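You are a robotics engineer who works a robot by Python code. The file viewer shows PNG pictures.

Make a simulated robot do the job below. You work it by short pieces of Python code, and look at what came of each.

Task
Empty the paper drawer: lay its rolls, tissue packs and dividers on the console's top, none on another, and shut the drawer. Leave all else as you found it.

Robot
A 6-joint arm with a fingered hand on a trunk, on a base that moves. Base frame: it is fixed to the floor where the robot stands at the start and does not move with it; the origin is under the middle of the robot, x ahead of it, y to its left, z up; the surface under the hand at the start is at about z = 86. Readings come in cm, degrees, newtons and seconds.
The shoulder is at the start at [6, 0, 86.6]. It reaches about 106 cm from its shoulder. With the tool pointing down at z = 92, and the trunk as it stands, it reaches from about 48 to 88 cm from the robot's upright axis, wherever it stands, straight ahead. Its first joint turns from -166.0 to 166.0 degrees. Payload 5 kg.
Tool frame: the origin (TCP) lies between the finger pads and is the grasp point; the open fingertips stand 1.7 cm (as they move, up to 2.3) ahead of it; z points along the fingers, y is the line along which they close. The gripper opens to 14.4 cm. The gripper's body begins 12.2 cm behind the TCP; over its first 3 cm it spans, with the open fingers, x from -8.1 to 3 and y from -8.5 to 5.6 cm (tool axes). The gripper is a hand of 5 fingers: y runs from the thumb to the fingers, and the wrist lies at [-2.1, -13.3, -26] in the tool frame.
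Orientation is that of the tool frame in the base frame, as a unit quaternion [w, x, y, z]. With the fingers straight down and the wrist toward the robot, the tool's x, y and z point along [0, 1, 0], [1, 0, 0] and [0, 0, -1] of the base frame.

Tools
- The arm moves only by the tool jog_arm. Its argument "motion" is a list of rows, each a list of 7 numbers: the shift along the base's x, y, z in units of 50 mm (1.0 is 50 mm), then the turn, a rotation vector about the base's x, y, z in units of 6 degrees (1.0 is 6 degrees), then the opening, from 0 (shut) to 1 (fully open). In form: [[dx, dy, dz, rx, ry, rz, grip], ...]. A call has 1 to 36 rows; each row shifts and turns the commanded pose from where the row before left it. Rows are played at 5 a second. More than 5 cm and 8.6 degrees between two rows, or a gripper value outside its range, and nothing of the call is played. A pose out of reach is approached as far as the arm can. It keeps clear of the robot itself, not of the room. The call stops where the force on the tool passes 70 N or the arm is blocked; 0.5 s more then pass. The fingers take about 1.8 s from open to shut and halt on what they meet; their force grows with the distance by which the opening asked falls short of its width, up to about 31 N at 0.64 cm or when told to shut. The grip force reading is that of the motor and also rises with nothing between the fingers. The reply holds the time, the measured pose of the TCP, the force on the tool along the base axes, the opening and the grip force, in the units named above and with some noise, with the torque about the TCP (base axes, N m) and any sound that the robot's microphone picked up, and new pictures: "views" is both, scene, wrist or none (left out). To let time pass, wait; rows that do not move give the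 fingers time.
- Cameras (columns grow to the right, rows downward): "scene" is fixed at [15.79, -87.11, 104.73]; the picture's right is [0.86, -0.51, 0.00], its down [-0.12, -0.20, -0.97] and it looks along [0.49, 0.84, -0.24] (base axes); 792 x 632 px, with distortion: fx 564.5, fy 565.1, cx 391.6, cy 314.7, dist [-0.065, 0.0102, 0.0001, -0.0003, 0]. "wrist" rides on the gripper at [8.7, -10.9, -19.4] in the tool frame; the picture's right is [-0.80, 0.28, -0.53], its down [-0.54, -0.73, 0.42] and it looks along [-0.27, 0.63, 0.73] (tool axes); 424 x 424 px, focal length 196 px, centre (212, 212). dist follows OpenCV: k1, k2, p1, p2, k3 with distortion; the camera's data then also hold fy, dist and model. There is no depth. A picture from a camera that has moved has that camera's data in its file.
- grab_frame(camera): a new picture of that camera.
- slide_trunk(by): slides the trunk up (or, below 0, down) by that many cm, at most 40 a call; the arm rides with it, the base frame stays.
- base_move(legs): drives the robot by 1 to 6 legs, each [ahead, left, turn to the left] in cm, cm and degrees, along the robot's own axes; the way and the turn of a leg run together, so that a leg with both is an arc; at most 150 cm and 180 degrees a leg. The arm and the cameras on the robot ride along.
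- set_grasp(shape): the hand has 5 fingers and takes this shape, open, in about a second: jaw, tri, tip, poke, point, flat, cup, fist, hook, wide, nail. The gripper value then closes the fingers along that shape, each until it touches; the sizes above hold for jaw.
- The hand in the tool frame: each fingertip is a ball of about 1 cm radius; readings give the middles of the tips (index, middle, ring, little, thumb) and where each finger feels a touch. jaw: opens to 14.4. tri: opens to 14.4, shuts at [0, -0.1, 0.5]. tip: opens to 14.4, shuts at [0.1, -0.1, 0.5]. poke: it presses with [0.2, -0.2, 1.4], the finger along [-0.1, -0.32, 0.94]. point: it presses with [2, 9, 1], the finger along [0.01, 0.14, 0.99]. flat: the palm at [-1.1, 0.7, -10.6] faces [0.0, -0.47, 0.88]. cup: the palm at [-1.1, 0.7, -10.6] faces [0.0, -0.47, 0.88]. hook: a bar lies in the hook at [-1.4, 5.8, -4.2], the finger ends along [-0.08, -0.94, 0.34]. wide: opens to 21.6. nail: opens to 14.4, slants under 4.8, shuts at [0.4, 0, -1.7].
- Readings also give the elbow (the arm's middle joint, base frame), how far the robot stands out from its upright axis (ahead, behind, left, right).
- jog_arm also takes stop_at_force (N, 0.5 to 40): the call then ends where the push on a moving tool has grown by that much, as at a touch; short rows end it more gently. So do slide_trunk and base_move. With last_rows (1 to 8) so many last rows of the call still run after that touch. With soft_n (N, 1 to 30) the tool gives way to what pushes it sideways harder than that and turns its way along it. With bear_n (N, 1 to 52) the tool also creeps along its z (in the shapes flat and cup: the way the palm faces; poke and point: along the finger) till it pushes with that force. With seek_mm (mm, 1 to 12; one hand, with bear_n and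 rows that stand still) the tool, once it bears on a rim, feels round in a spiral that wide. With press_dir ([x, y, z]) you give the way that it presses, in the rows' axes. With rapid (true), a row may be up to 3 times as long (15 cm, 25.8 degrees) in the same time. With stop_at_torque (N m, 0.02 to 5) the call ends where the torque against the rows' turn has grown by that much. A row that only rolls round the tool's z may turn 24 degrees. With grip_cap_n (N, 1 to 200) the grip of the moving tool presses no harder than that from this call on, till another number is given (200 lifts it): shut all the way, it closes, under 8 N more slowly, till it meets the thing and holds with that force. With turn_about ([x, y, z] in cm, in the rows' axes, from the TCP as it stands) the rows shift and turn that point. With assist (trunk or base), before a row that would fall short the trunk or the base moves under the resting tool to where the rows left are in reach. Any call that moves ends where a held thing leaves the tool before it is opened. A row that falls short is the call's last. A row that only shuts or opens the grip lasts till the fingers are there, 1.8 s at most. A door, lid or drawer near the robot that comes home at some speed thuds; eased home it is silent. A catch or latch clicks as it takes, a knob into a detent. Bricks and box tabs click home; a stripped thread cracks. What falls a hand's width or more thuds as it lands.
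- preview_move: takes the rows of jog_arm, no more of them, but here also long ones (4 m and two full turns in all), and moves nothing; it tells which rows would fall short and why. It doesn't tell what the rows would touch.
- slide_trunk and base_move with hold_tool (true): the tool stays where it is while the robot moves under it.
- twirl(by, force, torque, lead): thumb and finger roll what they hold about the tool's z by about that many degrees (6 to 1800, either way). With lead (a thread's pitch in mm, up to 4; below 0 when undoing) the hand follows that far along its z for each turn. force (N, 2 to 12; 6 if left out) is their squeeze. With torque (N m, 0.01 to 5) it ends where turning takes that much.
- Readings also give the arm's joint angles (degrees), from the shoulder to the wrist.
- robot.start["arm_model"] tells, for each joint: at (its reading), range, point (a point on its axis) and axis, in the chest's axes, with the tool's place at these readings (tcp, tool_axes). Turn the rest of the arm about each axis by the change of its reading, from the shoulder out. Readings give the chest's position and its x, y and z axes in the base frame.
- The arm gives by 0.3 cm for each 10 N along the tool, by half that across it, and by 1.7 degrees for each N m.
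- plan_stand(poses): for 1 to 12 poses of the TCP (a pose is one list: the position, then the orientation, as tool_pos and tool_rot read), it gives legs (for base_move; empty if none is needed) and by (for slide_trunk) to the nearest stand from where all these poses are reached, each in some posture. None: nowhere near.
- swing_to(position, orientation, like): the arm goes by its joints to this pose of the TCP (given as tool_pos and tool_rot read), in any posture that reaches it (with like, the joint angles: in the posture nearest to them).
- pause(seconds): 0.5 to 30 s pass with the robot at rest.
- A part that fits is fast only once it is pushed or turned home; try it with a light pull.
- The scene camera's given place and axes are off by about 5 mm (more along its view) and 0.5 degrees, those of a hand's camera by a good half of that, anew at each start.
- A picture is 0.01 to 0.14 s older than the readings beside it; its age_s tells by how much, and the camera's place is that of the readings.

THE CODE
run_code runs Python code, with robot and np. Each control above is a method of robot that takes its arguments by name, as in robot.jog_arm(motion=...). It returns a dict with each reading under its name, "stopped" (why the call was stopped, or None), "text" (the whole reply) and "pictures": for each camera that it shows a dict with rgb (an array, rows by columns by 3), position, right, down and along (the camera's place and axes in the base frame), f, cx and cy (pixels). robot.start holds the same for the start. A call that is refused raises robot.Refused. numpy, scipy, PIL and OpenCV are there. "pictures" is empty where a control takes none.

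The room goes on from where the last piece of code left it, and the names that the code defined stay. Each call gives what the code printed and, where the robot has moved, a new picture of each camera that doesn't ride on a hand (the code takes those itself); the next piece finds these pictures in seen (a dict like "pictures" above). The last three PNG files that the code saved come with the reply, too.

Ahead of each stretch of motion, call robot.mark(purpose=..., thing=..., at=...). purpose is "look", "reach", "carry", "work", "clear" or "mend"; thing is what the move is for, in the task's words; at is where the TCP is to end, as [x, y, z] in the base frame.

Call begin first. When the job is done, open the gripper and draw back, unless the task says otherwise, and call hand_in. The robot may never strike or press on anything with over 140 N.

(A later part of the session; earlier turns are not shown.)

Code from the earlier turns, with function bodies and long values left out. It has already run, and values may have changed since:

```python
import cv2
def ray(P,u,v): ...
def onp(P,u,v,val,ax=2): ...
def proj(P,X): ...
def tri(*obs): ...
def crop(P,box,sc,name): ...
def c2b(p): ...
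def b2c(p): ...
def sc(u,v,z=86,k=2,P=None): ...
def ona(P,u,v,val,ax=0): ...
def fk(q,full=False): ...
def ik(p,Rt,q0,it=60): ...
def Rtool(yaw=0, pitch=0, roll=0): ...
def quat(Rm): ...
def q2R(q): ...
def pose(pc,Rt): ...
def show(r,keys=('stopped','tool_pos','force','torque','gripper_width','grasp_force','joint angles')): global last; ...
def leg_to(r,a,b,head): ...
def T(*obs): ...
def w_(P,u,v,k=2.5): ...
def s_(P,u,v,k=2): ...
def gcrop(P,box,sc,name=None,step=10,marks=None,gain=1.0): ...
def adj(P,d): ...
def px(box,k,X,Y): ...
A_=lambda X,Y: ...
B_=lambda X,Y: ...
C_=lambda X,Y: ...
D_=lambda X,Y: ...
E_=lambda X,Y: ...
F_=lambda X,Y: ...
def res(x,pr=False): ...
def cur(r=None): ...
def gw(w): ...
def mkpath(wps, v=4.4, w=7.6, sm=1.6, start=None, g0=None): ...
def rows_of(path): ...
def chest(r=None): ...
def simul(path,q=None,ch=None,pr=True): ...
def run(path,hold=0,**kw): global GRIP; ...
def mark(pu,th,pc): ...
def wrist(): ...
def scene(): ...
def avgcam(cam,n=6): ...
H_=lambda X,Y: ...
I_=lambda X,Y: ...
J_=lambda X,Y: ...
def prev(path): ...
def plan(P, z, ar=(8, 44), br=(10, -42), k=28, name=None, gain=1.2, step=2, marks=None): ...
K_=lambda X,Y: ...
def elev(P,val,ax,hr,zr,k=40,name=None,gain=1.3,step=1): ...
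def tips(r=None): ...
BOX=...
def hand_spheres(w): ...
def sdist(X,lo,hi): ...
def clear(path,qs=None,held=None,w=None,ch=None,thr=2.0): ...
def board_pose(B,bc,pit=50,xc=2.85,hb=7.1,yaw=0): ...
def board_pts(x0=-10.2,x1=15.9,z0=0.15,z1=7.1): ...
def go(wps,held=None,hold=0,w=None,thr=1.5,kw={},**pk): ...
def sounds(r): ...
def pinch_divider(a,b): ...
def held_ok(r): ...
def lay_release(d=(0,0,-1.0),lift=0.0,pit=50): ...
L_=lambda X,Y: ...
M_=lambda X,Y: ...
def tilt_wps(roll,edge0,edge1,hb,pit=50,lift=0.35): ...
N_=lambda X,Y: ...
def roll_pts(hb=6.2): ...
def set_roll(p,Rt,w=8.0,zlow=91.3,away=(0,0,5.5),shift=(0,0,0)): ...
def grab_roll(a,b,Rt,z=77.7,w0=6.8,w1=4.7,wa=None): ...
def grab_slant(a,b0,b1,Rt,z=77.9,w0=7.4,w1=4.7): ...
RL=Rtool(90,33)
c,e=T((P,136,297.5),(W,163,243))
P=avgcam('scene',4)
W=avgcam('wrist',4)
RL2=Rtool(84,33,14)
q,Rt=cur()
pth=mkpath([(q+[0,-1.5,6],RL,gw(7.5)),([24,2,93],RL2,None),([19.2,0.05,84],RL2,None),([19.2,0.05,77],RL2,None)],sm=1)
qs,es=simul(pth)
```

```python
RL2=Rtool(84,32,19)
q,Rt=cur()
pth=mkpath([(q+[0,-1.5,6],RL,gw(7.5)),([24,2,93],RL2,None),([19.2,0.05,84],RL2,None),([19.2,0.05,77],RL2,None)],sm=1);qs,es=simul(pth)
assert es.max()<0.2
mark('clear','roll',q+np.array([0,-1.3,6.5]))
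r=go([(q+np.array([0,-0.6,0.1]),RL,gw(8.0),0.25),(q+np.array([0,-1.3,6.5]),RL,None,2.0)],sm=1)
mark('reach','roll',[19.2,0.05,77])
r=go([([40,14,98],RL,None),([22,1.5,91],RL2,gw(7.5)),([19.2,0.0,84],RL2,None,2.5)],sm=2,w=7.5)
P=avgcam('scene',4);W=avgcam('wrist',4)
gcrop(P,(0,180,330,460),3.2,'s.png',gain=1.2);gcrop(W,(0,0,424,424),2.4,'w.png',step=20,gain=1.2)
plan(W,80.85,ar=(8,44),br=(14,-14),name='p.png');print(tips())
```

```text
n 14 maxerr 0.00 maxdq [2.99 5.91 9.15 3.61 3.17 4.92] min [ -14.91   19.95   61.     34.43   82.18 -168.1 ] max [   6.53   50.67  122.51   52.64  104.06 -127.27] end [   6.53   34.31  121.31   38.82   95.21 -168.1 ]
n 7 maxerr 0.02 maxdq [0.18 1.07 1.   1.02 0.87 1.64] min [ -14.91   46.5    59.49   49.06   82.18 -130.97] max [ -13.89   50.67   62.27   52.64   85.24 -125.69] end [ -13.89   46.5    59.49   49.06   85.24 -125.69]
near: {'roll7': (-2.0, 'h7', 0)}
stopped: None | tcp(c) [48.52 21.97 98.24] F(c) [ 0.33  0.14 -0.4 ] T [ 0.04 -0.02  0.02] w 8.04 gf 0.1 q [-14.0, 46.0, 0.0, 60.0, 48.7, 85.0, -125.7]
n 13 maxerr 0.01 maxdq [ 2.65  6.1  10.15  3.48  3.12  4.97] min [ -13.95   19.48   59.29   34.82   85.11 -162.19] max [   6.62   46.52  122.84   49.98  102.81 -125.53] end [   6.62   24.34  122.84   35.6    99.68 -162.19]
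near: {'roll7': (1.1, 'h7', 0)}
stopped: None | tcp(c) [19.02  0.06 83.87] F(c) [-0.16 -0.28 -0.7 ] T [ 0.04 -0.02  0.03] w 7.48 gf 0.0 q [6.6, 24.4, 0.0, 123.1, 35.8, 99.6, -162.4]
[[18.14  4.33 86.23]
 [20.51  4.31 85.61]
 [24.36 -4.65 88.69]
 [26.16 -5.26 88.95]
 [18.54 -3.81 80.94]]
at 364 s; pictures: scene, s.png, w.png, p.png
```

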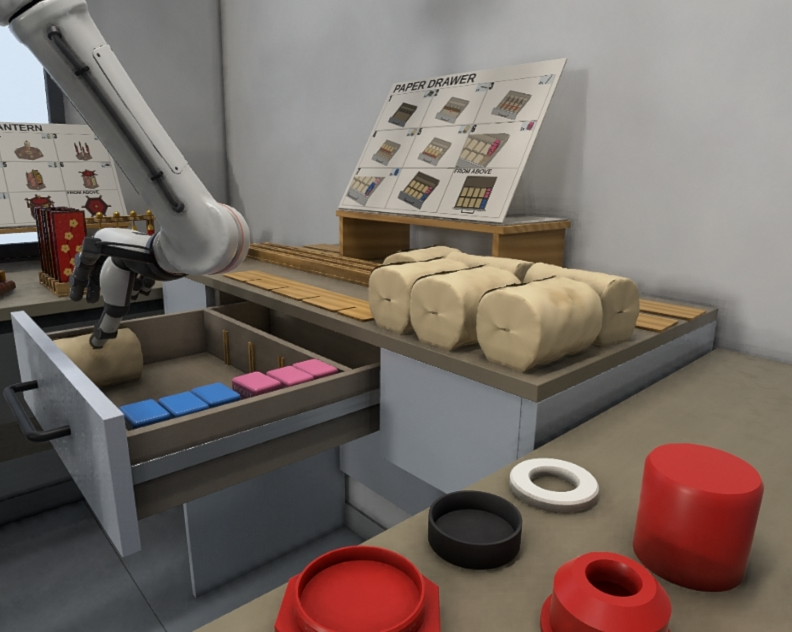

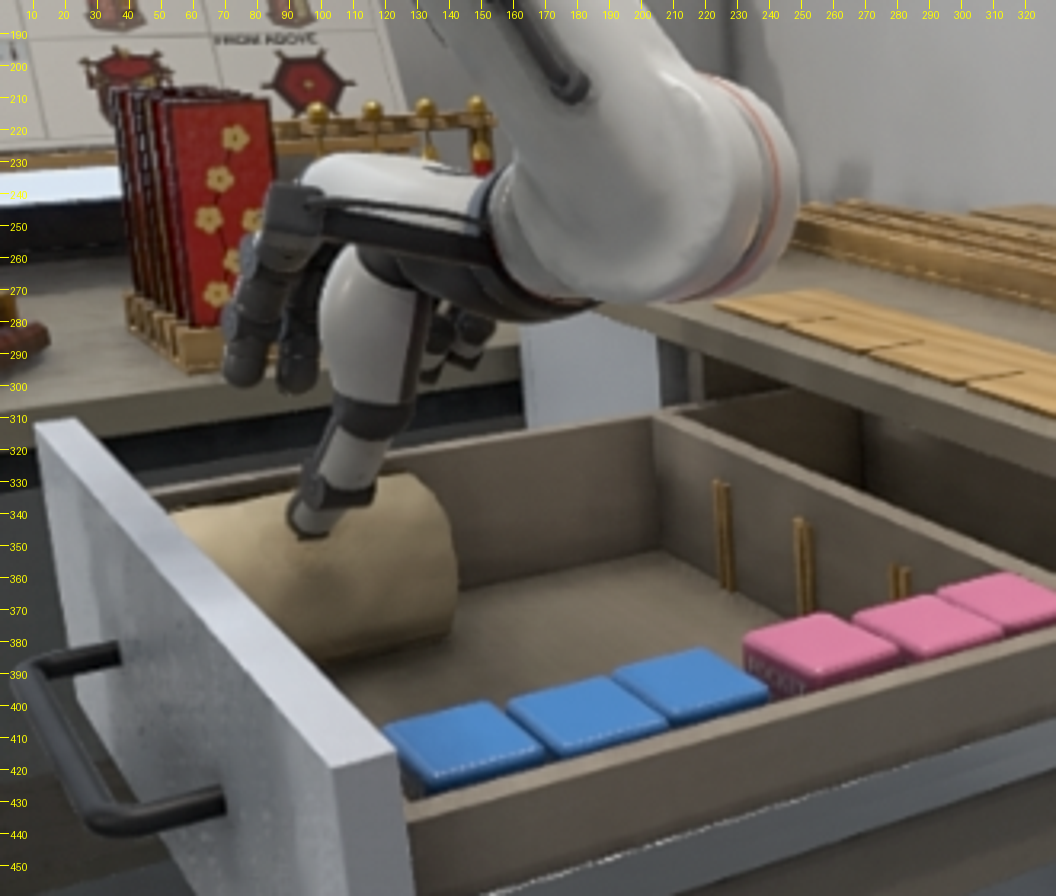

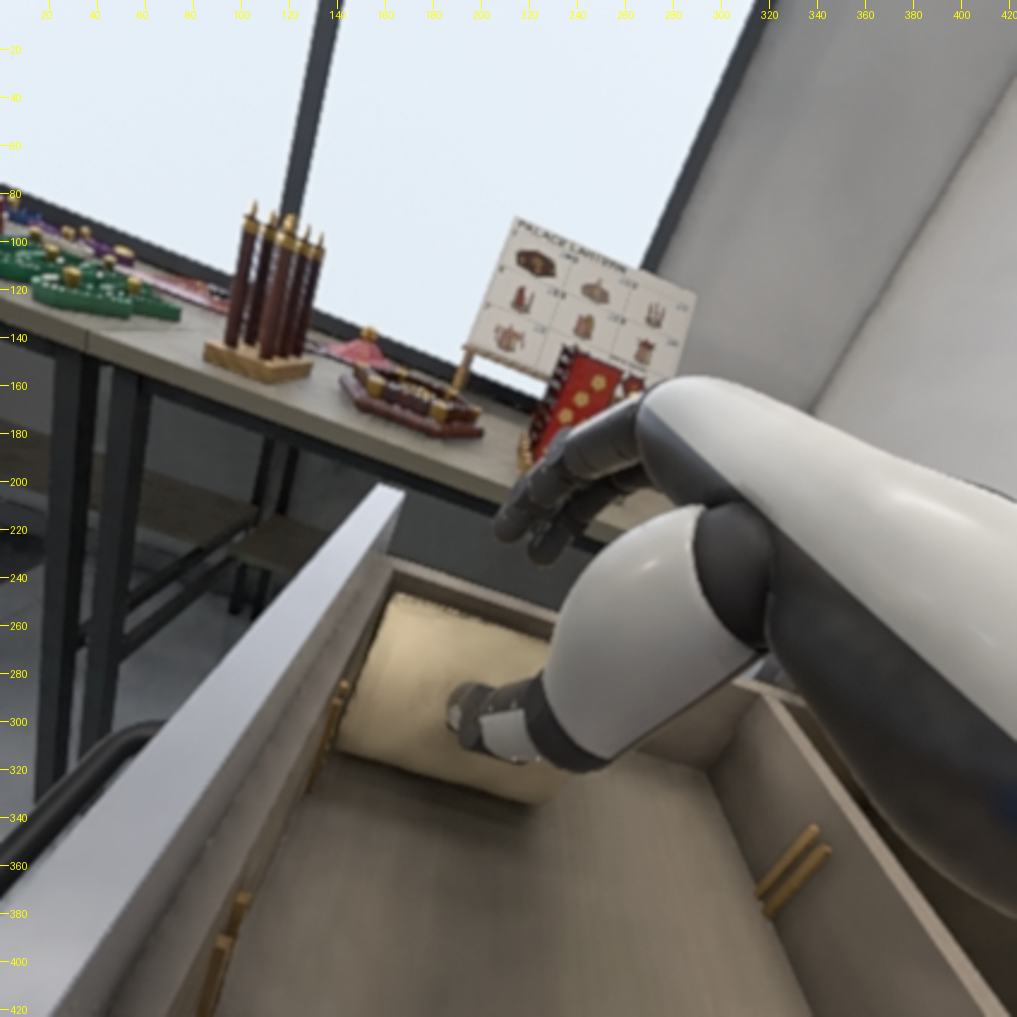

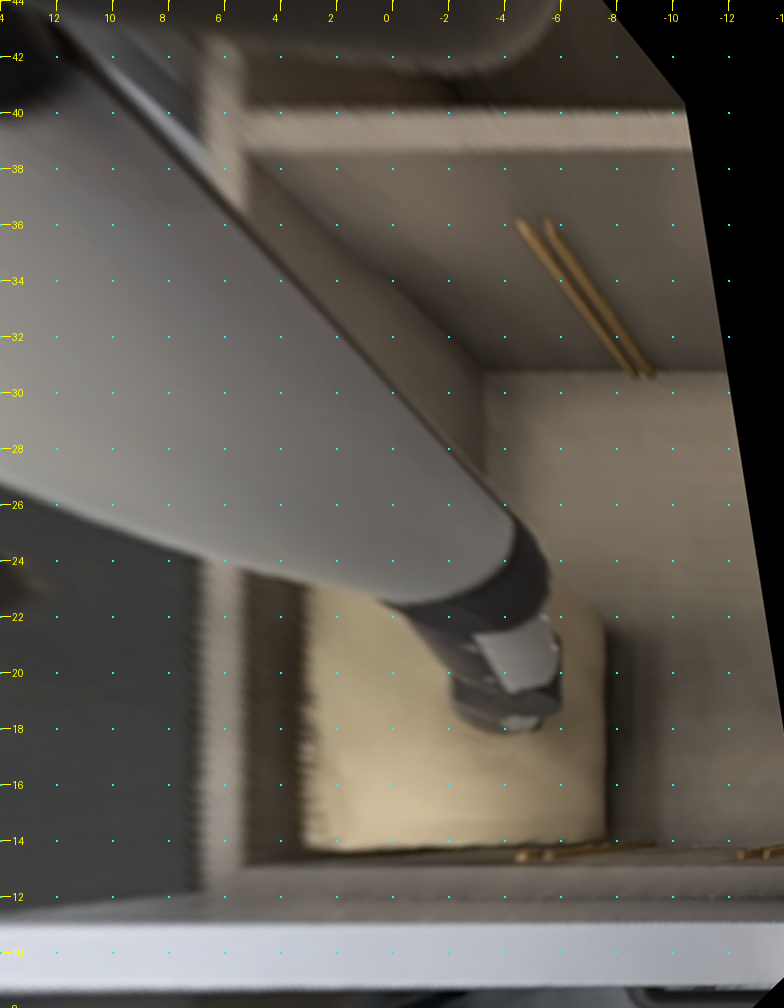

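```python
r=run(mkpath([([19.5,0.25,81],RL2,None,1.4),([19.5,0.3,77.1],RL2,None,0.5)],sm=0.5),stop_at_force=12);print(tips()[[0,1,4]])
q,_=cur()
r=run(mkpath([(q+np.array([0.07,0.8,0.35]),RL2,gw(4.6),0.22)],sm=0.5),hold=3,grip_cap_n=13);print(tips()[[0,1,4]])
mark('carry','roll',[48.7,13,91.5])
r=go([([19.8,0.7,80.5],RL2,None,0.9),([21,0,88],RL2,None,2.5)],sm=1,w=4.7)
P=avgcam('scene',4);W=avgcam('wrist',4)
gcrop(P,(20,160,260,400),4,'s.png',gain=1.2);gcrop(W,(0,0,424,424),2.4,'w.png',step=20,gain=1.2)
```

```text
stopped: None | tcp(c) [19.51  0.26 77.38] F(c) [-0.35 -0.24  3.7 ] T [ 0.15 -0.03 -0.01] w 7.61 gf 0.0 q [6.4, 34.4, 0.0, 120.7, 38.8, 96.0, -167.9]
[[18.64  4.51 79.77]
 [20.96  4.74 79.3 ]
 [19.02 -3.59 74.43]]
stopped: None | tcp(c) [19.69  1.05 77.76] F(c) [ 0.2  -1.06  4.1 ] T [ 0.21 -0.04  0.03] w 4.42 gf 7.4 q [5.4, 33.7, 0.0, 121.0, 39.9, 95.3, -167.1]
[[18.63  4.08 79.37]
 [21.    4.25 78.85]
 [19.29 -1.09 76.01]]
n 8 maxerr 0.01 maxdq [0.21 2.52 0.69 1.3  1.8  1.97] min [   5.4    21.2   119.61   33.59   95.28 -167.24] max [   6.43   33.61  121.44   39.95  103.01 -157.76] end [   6.43   21.2   119.61   33.59  103.01 -157.76]
near: {'sideL': (0.5, 'h19', 0)}
stopped: None | tcp(c) [20.99  0.03 87.86] F(c) [-0.71  0.04 -1.7 ] T [-0.04  0.04 -0.02] w 4.41 gf 2.1 q [6.1, 21.4, 0.0, 119.2, 33.4, 102.9, -157.5]
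at 374 s; pictures: scene, s.png, w.png
```

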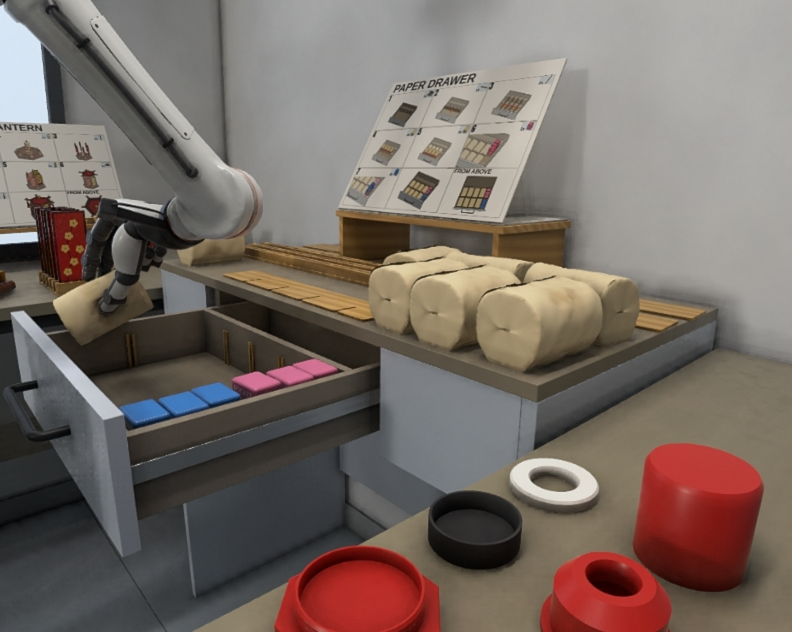

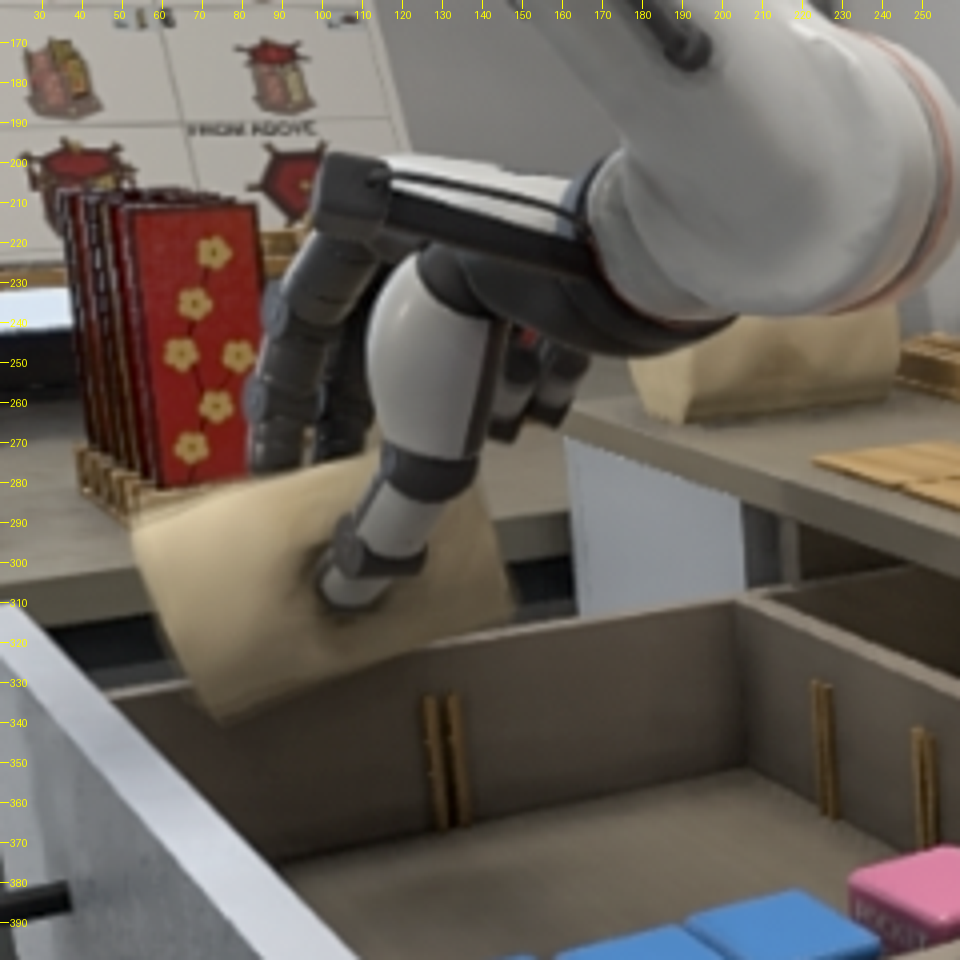

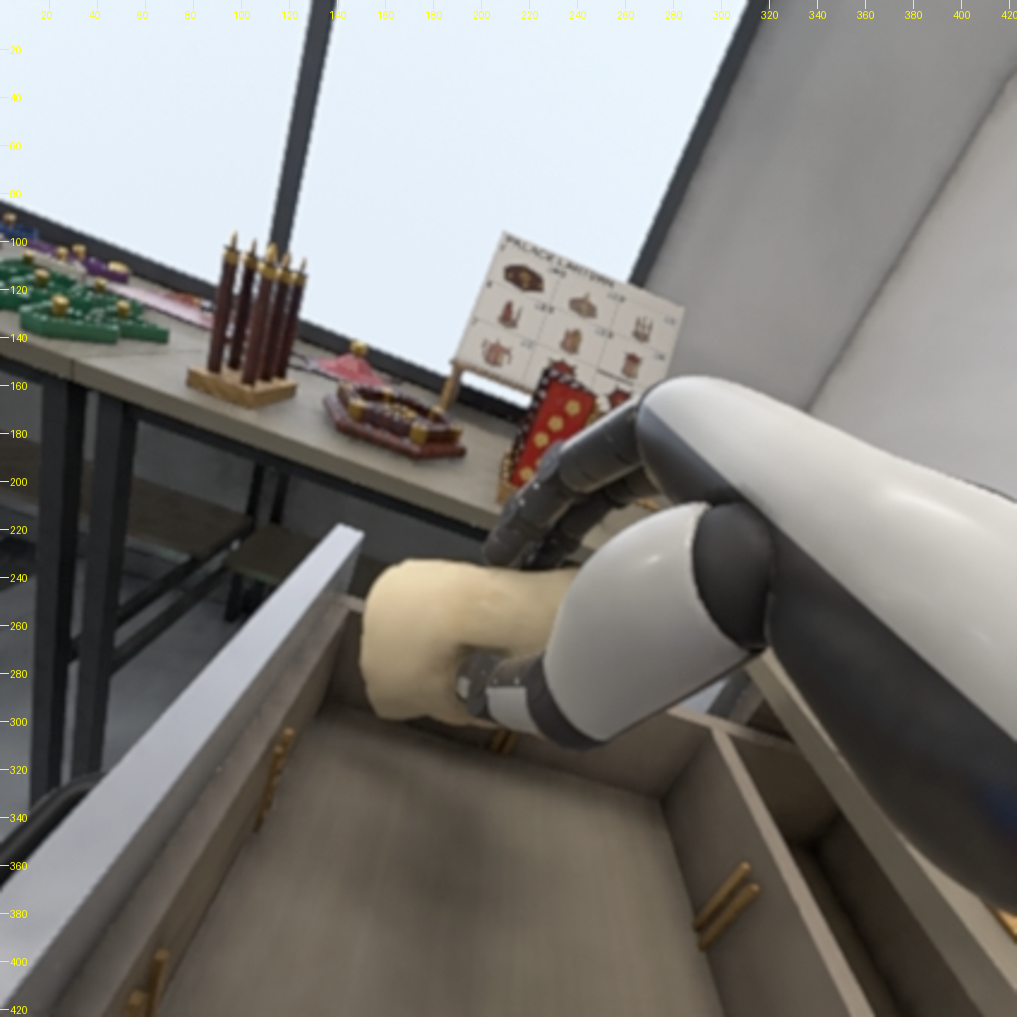

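```python
r=robot.jog_arm(motion=[[0,0,0,0,0,0,gw(4.0)]]*2,views='both');GRIP=gw(4.0);show(r);print(tips()[[0,1,4]])
P=avgcam('scene',2);W=avgcam('wrist',2)
gcrop(P,(20,160,260,400),4,'s.png',gain=1.2);gcrop(W,(0,0,424,424),2.4,'w.png',step=20,gain=1.2)
```

```text
stopped: None | tcp(c) [20.98  0.03 87.82] F(c) [-0.04  0.82 -1.4 ] T [-0.01 -0.01  0.03] w 3.83 gf 2.8 q [6.2, 21.5, 0.0, 119.2, 33.4, 103.0, -157.5]
[[19.96  2.42 89.17]
 [22.25  3.24 88.61]
 [20.56 -2.33 86.03]]
at 375 s; pictures: scene, s.png, w.png
```

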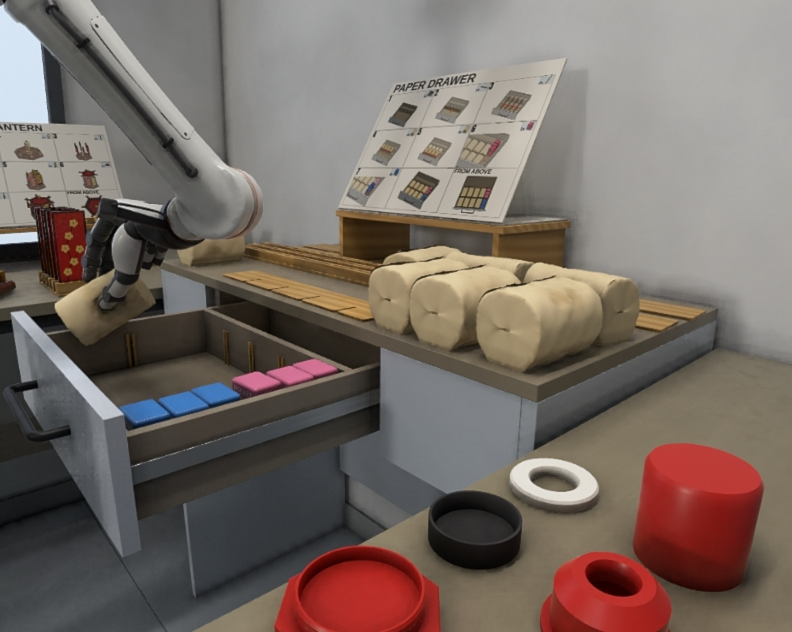

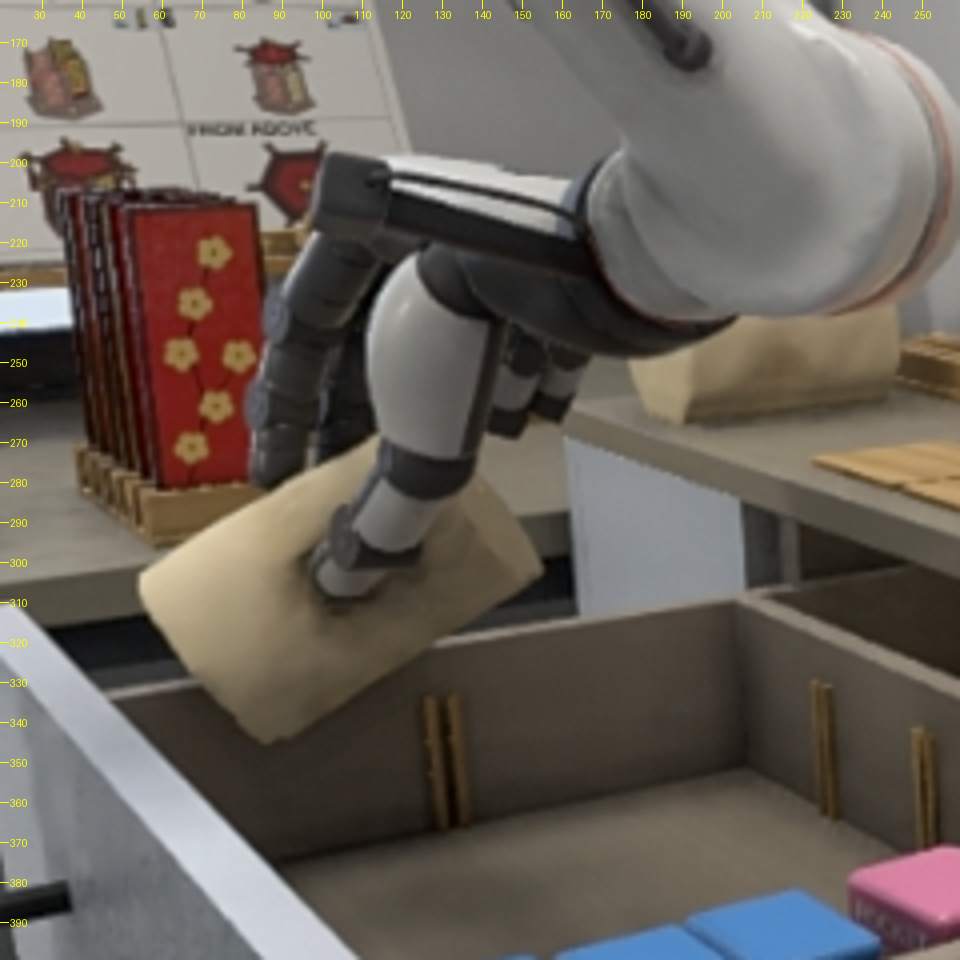

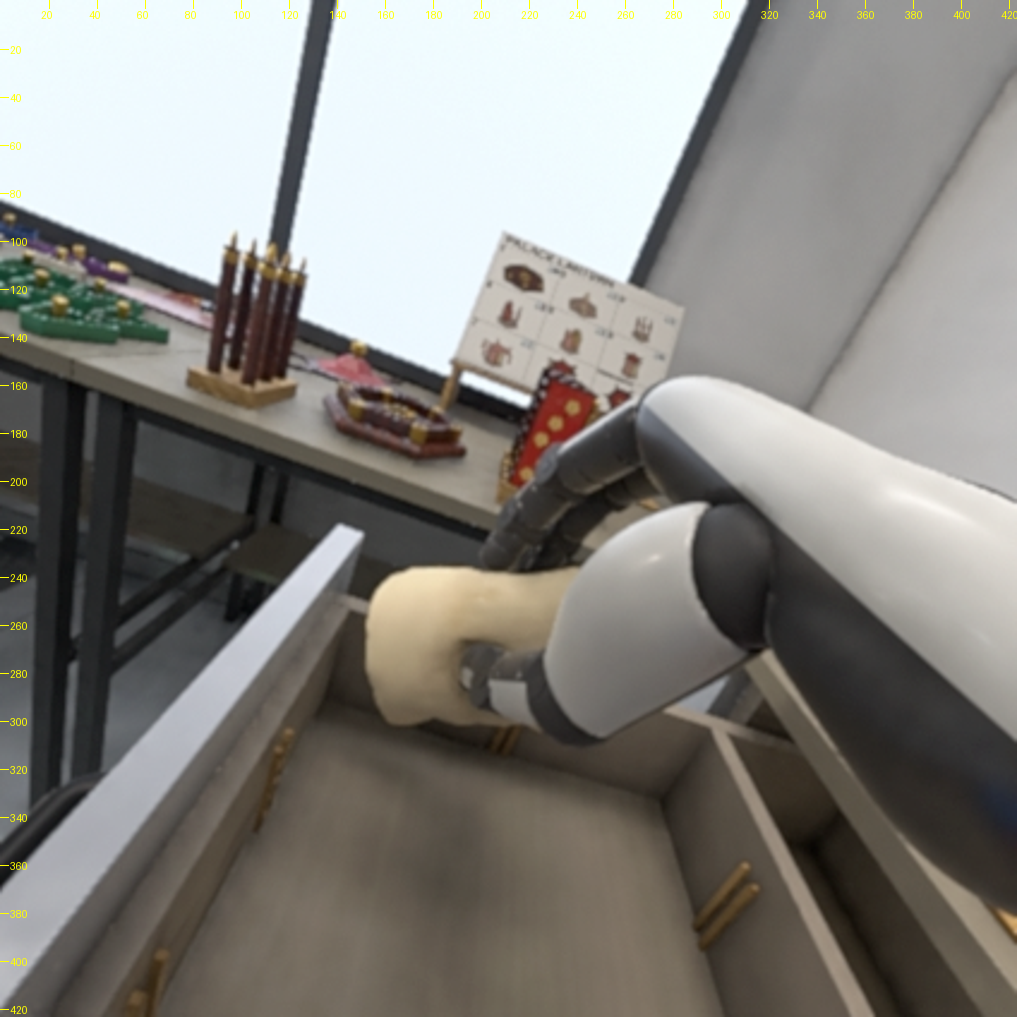

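```python
RL3=Rtool(93,32,-4)
r=go([([24,2,94],Rtool(87,32,11),None,2.2),([36,8,97.5],Rtool(91,32,2),None,3.0),([49,12.5,97],RL3,None,3.0),([49,12.5,95.5],RL3,None,1.2)],w=4.0,sm=2.5)
P=avgcam('scene',2);W=avgcam('wrist',2)
gcrop(P,(120,150,320,320),5,'s.png',gain=1.2);gcrop(W,(0,0,424,424),2.4,'w.png',step=20,gain=1.2);print(tips()[[0,1,4]])
```

```text
n 17 maxerr 0.00 maxdq [1.46 4.   6.32 1.45 1.32 1.71] min [  -6.17   15.65   66.52   33.4    91.66 -157.83] max [   6.31   44.26  119.42   45.16  102.98 -138.1 ] end [  -6.17   44.26   66.65   45.16   91.66 -138.54]
near: {}
stopped: None | tcp(c) [49.01 12.66 95.46] F(c) [-0.76 -0.26 -0.8 ] T [-0.04 -0.01  0.01] w 3.92 gf 0.9 q [-6.3, 44.0, 0.0, 67.0, 45.4, 91.2, -137.9]
[[47.66 15.22 96.5 ]
 [50.23 15.84 96.77]
 [49.18 10.06 93.26]]
at 379 s; pictures: scene, s.png, w.png
```

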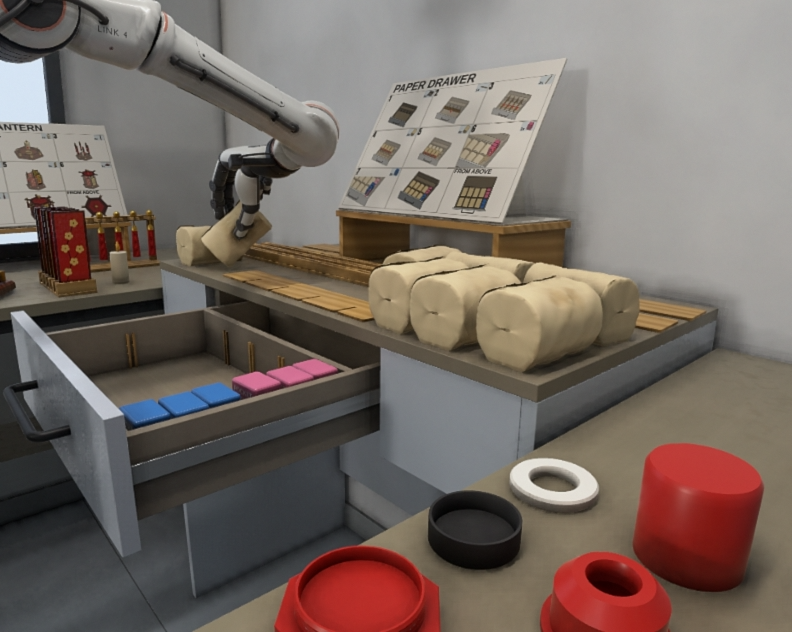

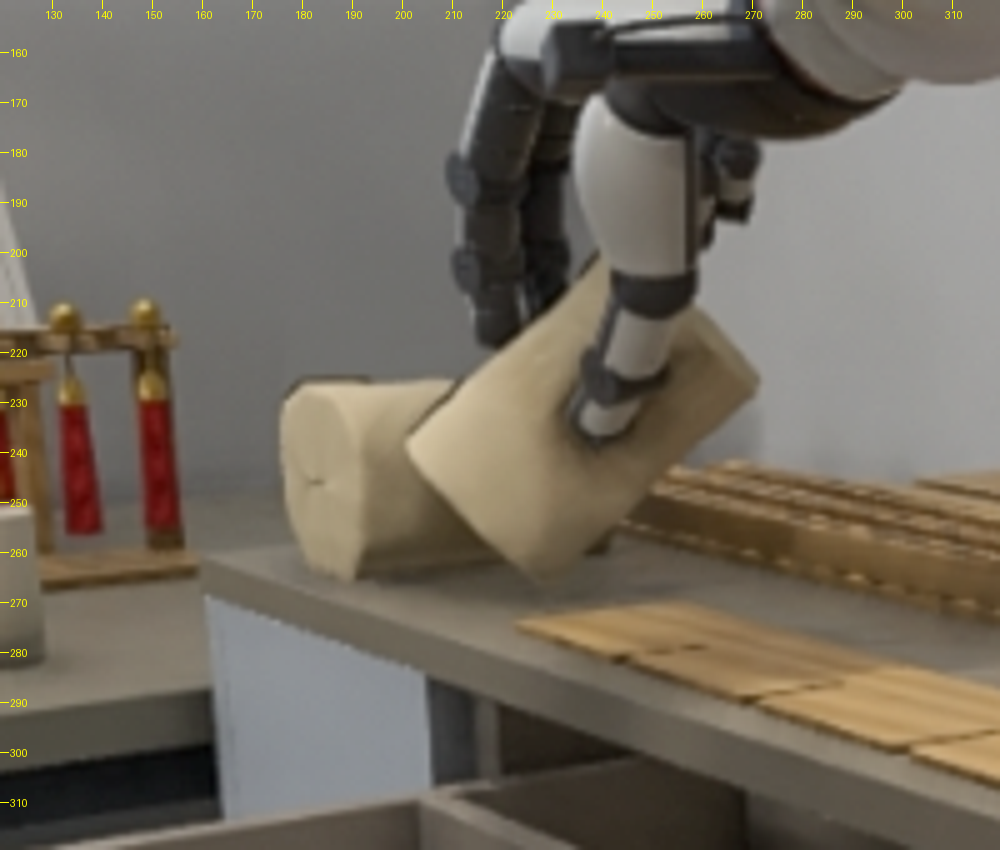

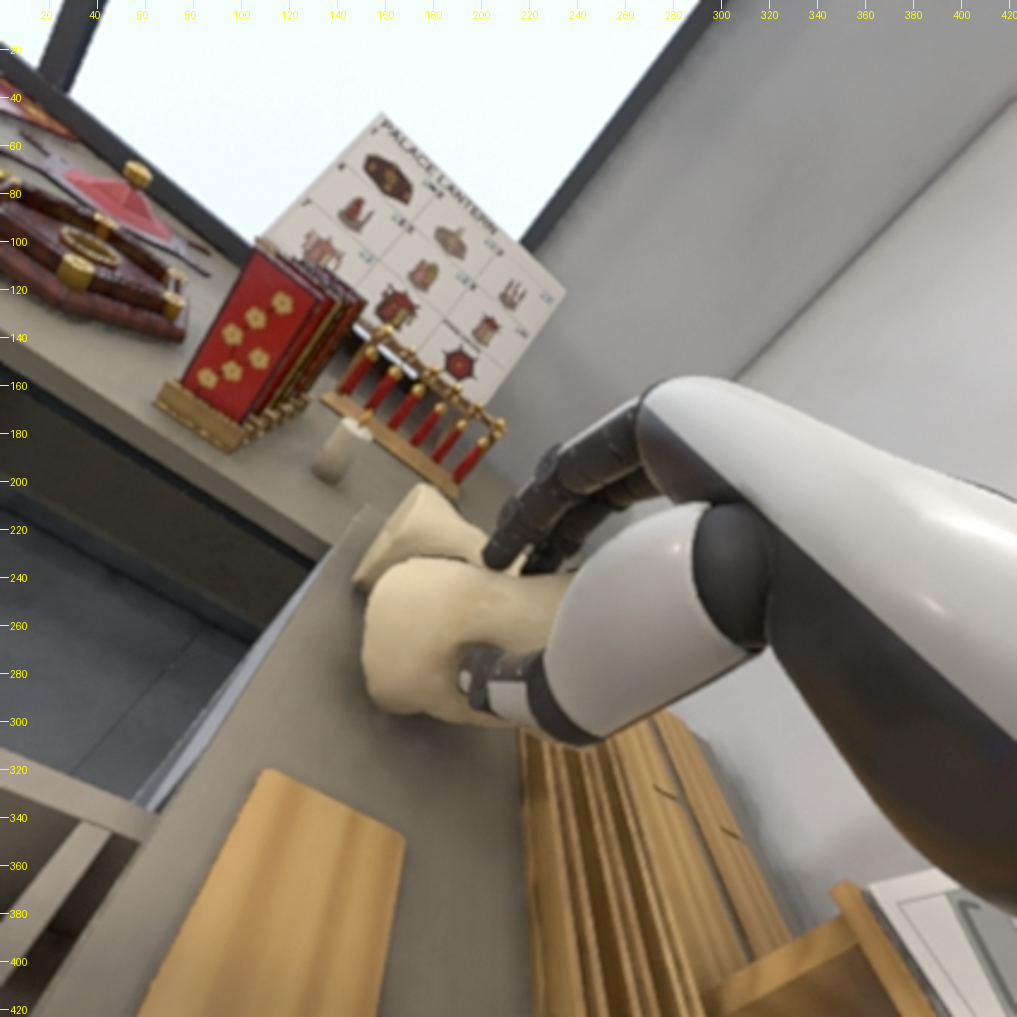

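```python
from scipy.optimize import least_squares
def cylpts(c,az,el,r=3.75,L=12.0,n=48):
    u=np.array([np.cos(el)*np.cos(az),np.cos(el)*np.sin(az),np.sin(el)]);v=np.cross([0,0,1],u);v/=np.linalg.norm(v);w=np.cross(u,v)
    th=np.linspace(0,2*np.pi,n,endpoint=False);ring=r*(np.cos(th)[:,None]*v+np.sin(th)[:,None]*w)
    return np.r_[c-u*L/2+ring,c+u*L/2+ring],u
def hull_d(Pc,X,pts):
    uv=proj(Pc,c2b(X)).astype(np.float32);h=cv2.convexHull(uv)
    return [cv2.pointPolygonTest(h,(float(p[0]),float(p[1])),True) for p in pts]
sp=[(201,238),(210,248),(220,258),(228,266),(236,259),(250,245),(262,234),(271,225.5),(264,216),(210,228),(225,214),(238,201)]
wp=[(151,258),(151,277),(158,294),(157,240),(171,232),(190,234)]
def res(x):
    X,u=cylpts(x[:3],x[3],x[4]);return np.r_[hull_d(P,X,sp),np.array(hull_d(W,X,wp))*0.5]
s=least_squares(res,[49,13,93.5,-0.3,0.7],diff_step=1e-3,x_scale=[1,1,1,.1,.1]);print(s.x[:3],np.degrees(s.x[3:]),s.fun.round(1))
X,u=cylpts(s.x[:3],s.x[3],s.x[4]);print('low',X[X[:,2].argmin()],u, X.min(0),X.max(0))
gcrop(P,(160,170,320,300),6,'s.png',gain=1.2,marks=proj(P,c2b(X[::3])));gcrop(W,(100,180,280,340),5,'w.png',step=20,gain=1.2,marks=proj(W,c2b(X[::3])))
print('roll7',ona(P,183,246,43.2),T((P,183,246),(W,162,226)))
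```

```text
[50.42 13.7  93.29] [-17.49  41.87] [ 0.4  0.6  0.3  0.2 -0.3 -0.  -0.5 -0.7  1.5 -0.6 -0.4 -0.8  0.1  0.6 -1.4 -0.1 -1.  -0.4]
low [48.55 14.29 86.49] [ 0.71 -0.22  0.67] [43.52  8.71 86.49] [ 57.32  18.69 100.08]
roll7 [43.2  22.98 90.02] (array([43.6 , 22.79, 89.77]), [0.51, 0.51])
at 379 s; pictures: s.png, w.png
```

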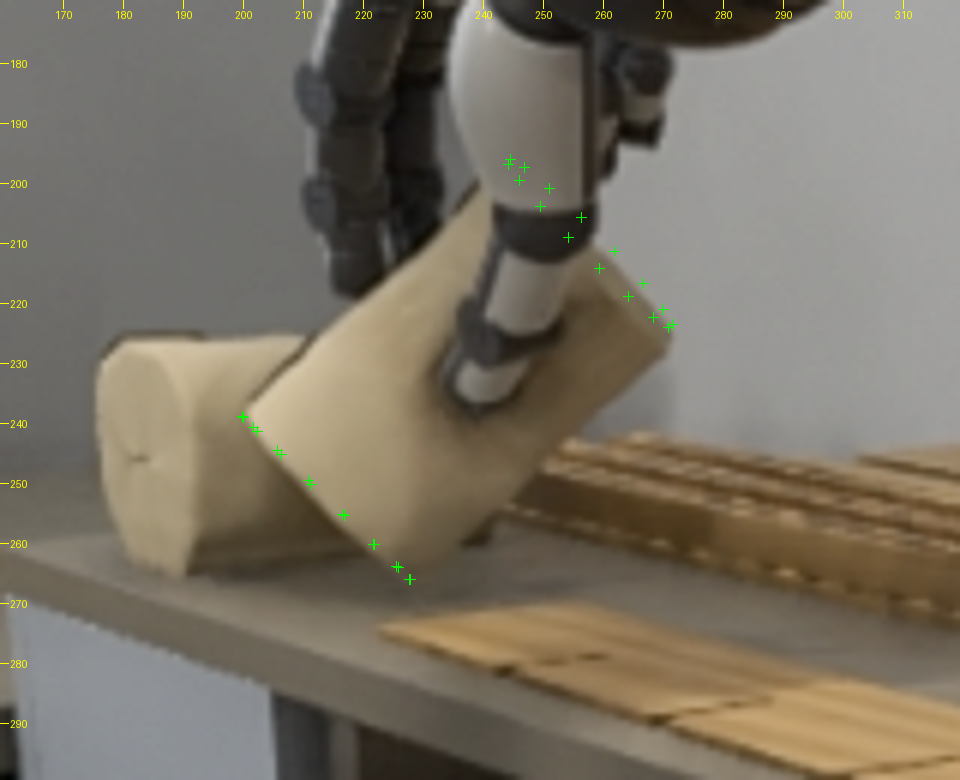

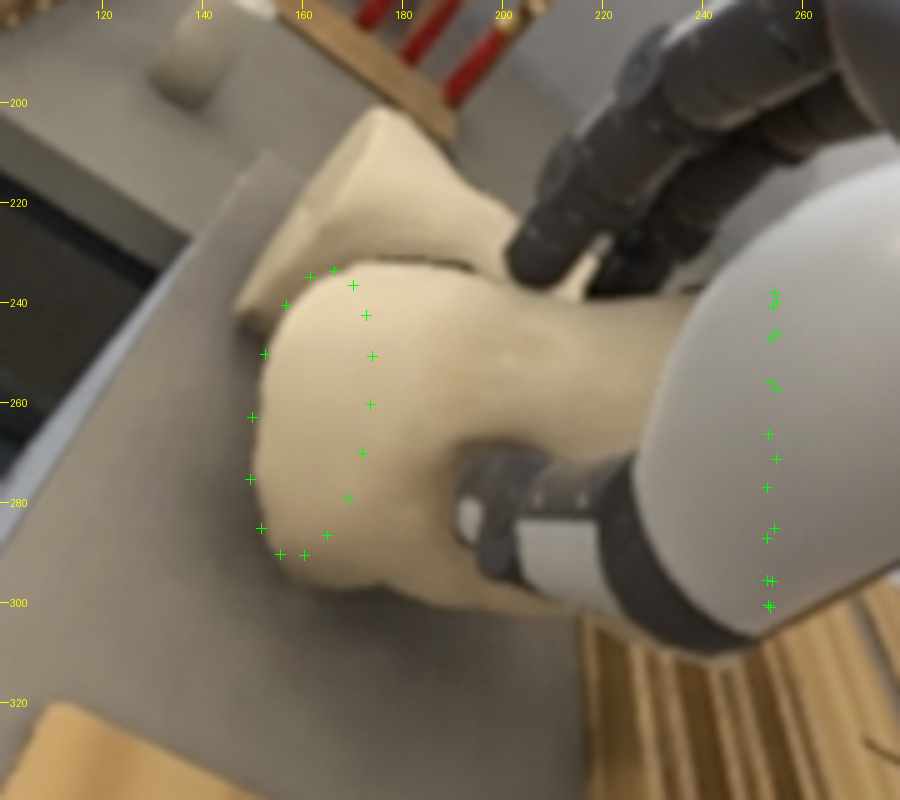

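```python
RL4=Rtool(92,32,8)
def arc(th,ca=43.7,cb=13.3):
    t=np.radians(th);return np.array([ca+6.7*np.cos(t)-6*np.sin(t), cb-0.3-1.3*th/42, 86.14+6.7*np.sin(t)+6*np.cos(t)])
wps=[(arc(31)+[0,0,0.7],RL4,None,0.8)]
wps2=[(arc(31)-[0,0,0.1],RL4,None,0.3)]+[(arc(t)-[0,0,0.25],RL4,None,0.5) for t in (24,17,11,5,0)]
pth=mkpath(wps+wps2,sm=0.8);qs,es=simul(pth);print(prev(pth));print([w_[0].round(1) for w_ in wps+wps2])
assert es.max()<0.1
r=run(pth,stop_at_force=7)
P=avgcam('scene',2);W=avgcam('wrist',2)
gcrop(P,(120,150,320,320),5,'s.png',gain=1.2);gcrop(W,(0,0,424,424),2.4,'w.png',step=20,gain=1.2);print(tips()[[0,1,4]])
```

```text
n 17 maxerr 0.01 maxdq [0.12 1.5  2.29 2.54 3.8  1.42] min [  -6.46   44.23   42.42   36.07   91.18 -137.85] max [  -6.06   61.34   66.6    45.45  105.67 -129.93] end [  -6.46   61.34   42.42   36.07  105.67 -129.93]
every row is in reach
[array([46.4, 12. , 95.4]), array([46.4, 12. , 94.6]), array([47.4, 12.3, 94.1]), array([48.4, 12.5, 93.6]), array([49.1, 12.7, 93.1]), array([49.9, 12.8, 92.5]), array([50.4, 13. , 91.9])]
stopped: stopped in row 17: the force on the tool changed by as much as was asked; the commanded pose now lies on the row's line, as far along as the tool got | tcp(c) [50.28 12.76 92.21] F(c) [ 2.24 -1.05  5.  ] T [ 0.02  0.04 -0.04] w 3.77 gf 1.1 q [-6.3, 61.0, 0.0, 42.4, 35.4, 106.3, -130.3]
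[[48.87 15.19 93.46]
 [51.37 16.   93.19]
 [50.28 10.44 90.2 ]]
at 384 s; pictures: scene, s.png, w.png
```

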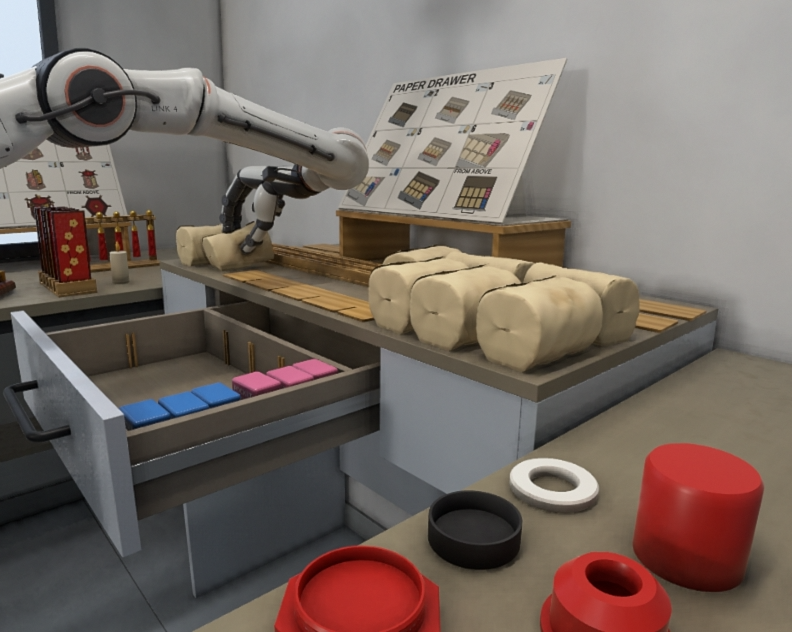

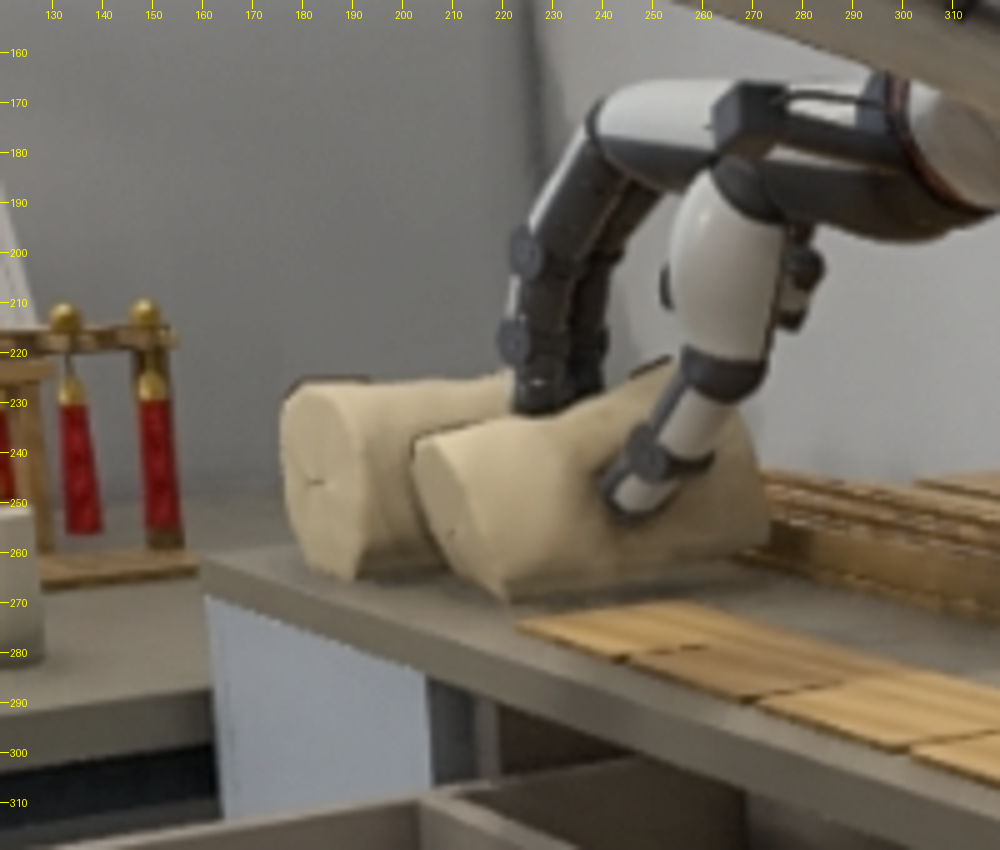

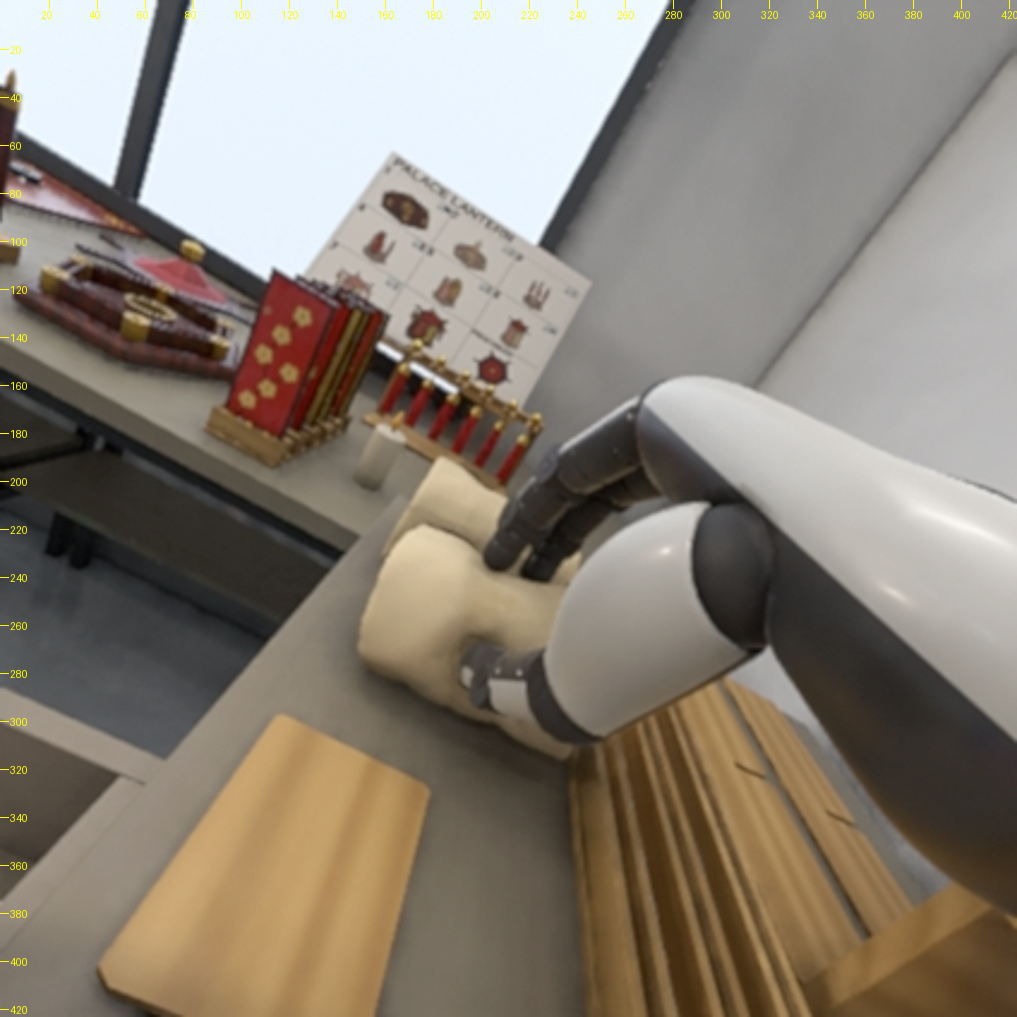

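```python
q,Rt=cur();mark('clear','roll',q+np.array([-2,-2,8]))
r=go([(q+np.array([0,-0.5,0.1]),RL4,gw(8.2),0.09),(q+np.array([-0.5,-1.2,4]),RL4,None,1.6),(q+np.array([-2,-2,8]),RL4,None,2.0)],sm=1)
P=avgcam('scene',3);W=avgcam('wrist',3)
gcrop(P,(120,150,320,320),5,'s.png',gain=1.2);gcrop(W,(0,0,424,424),2.4,'w.png',step=20,gain=1.2);plan(W,86.2,ar=(38,62),br=(30,-4),name='p.png')
```

```text
n 12 maxerr 0.02 maxdq [0.23 2.34 1.69 0.45 0.8  0.58] min [  -6.36   51.86   42.78   33.62  105.98 -130.46] max [  -4.88   60.8    47.59   35.63  109.84 -128.49] end [  -4.88   51.86   47.59   33.62  109.84 -128.49]
near: {}
stopped: None | tcp(c) [48.25 10.84 99.76] F(c) [-0.67 -0.28  0.6 ] T [-0.   -0.02 -0.01] w 8.13 gf 0.0 q [-4.9, 51.6, 0.0, 48.3, 33.7, 109.5, -128.7]
at 388 s; pictures: scene, s.png, w.png, p.png
```

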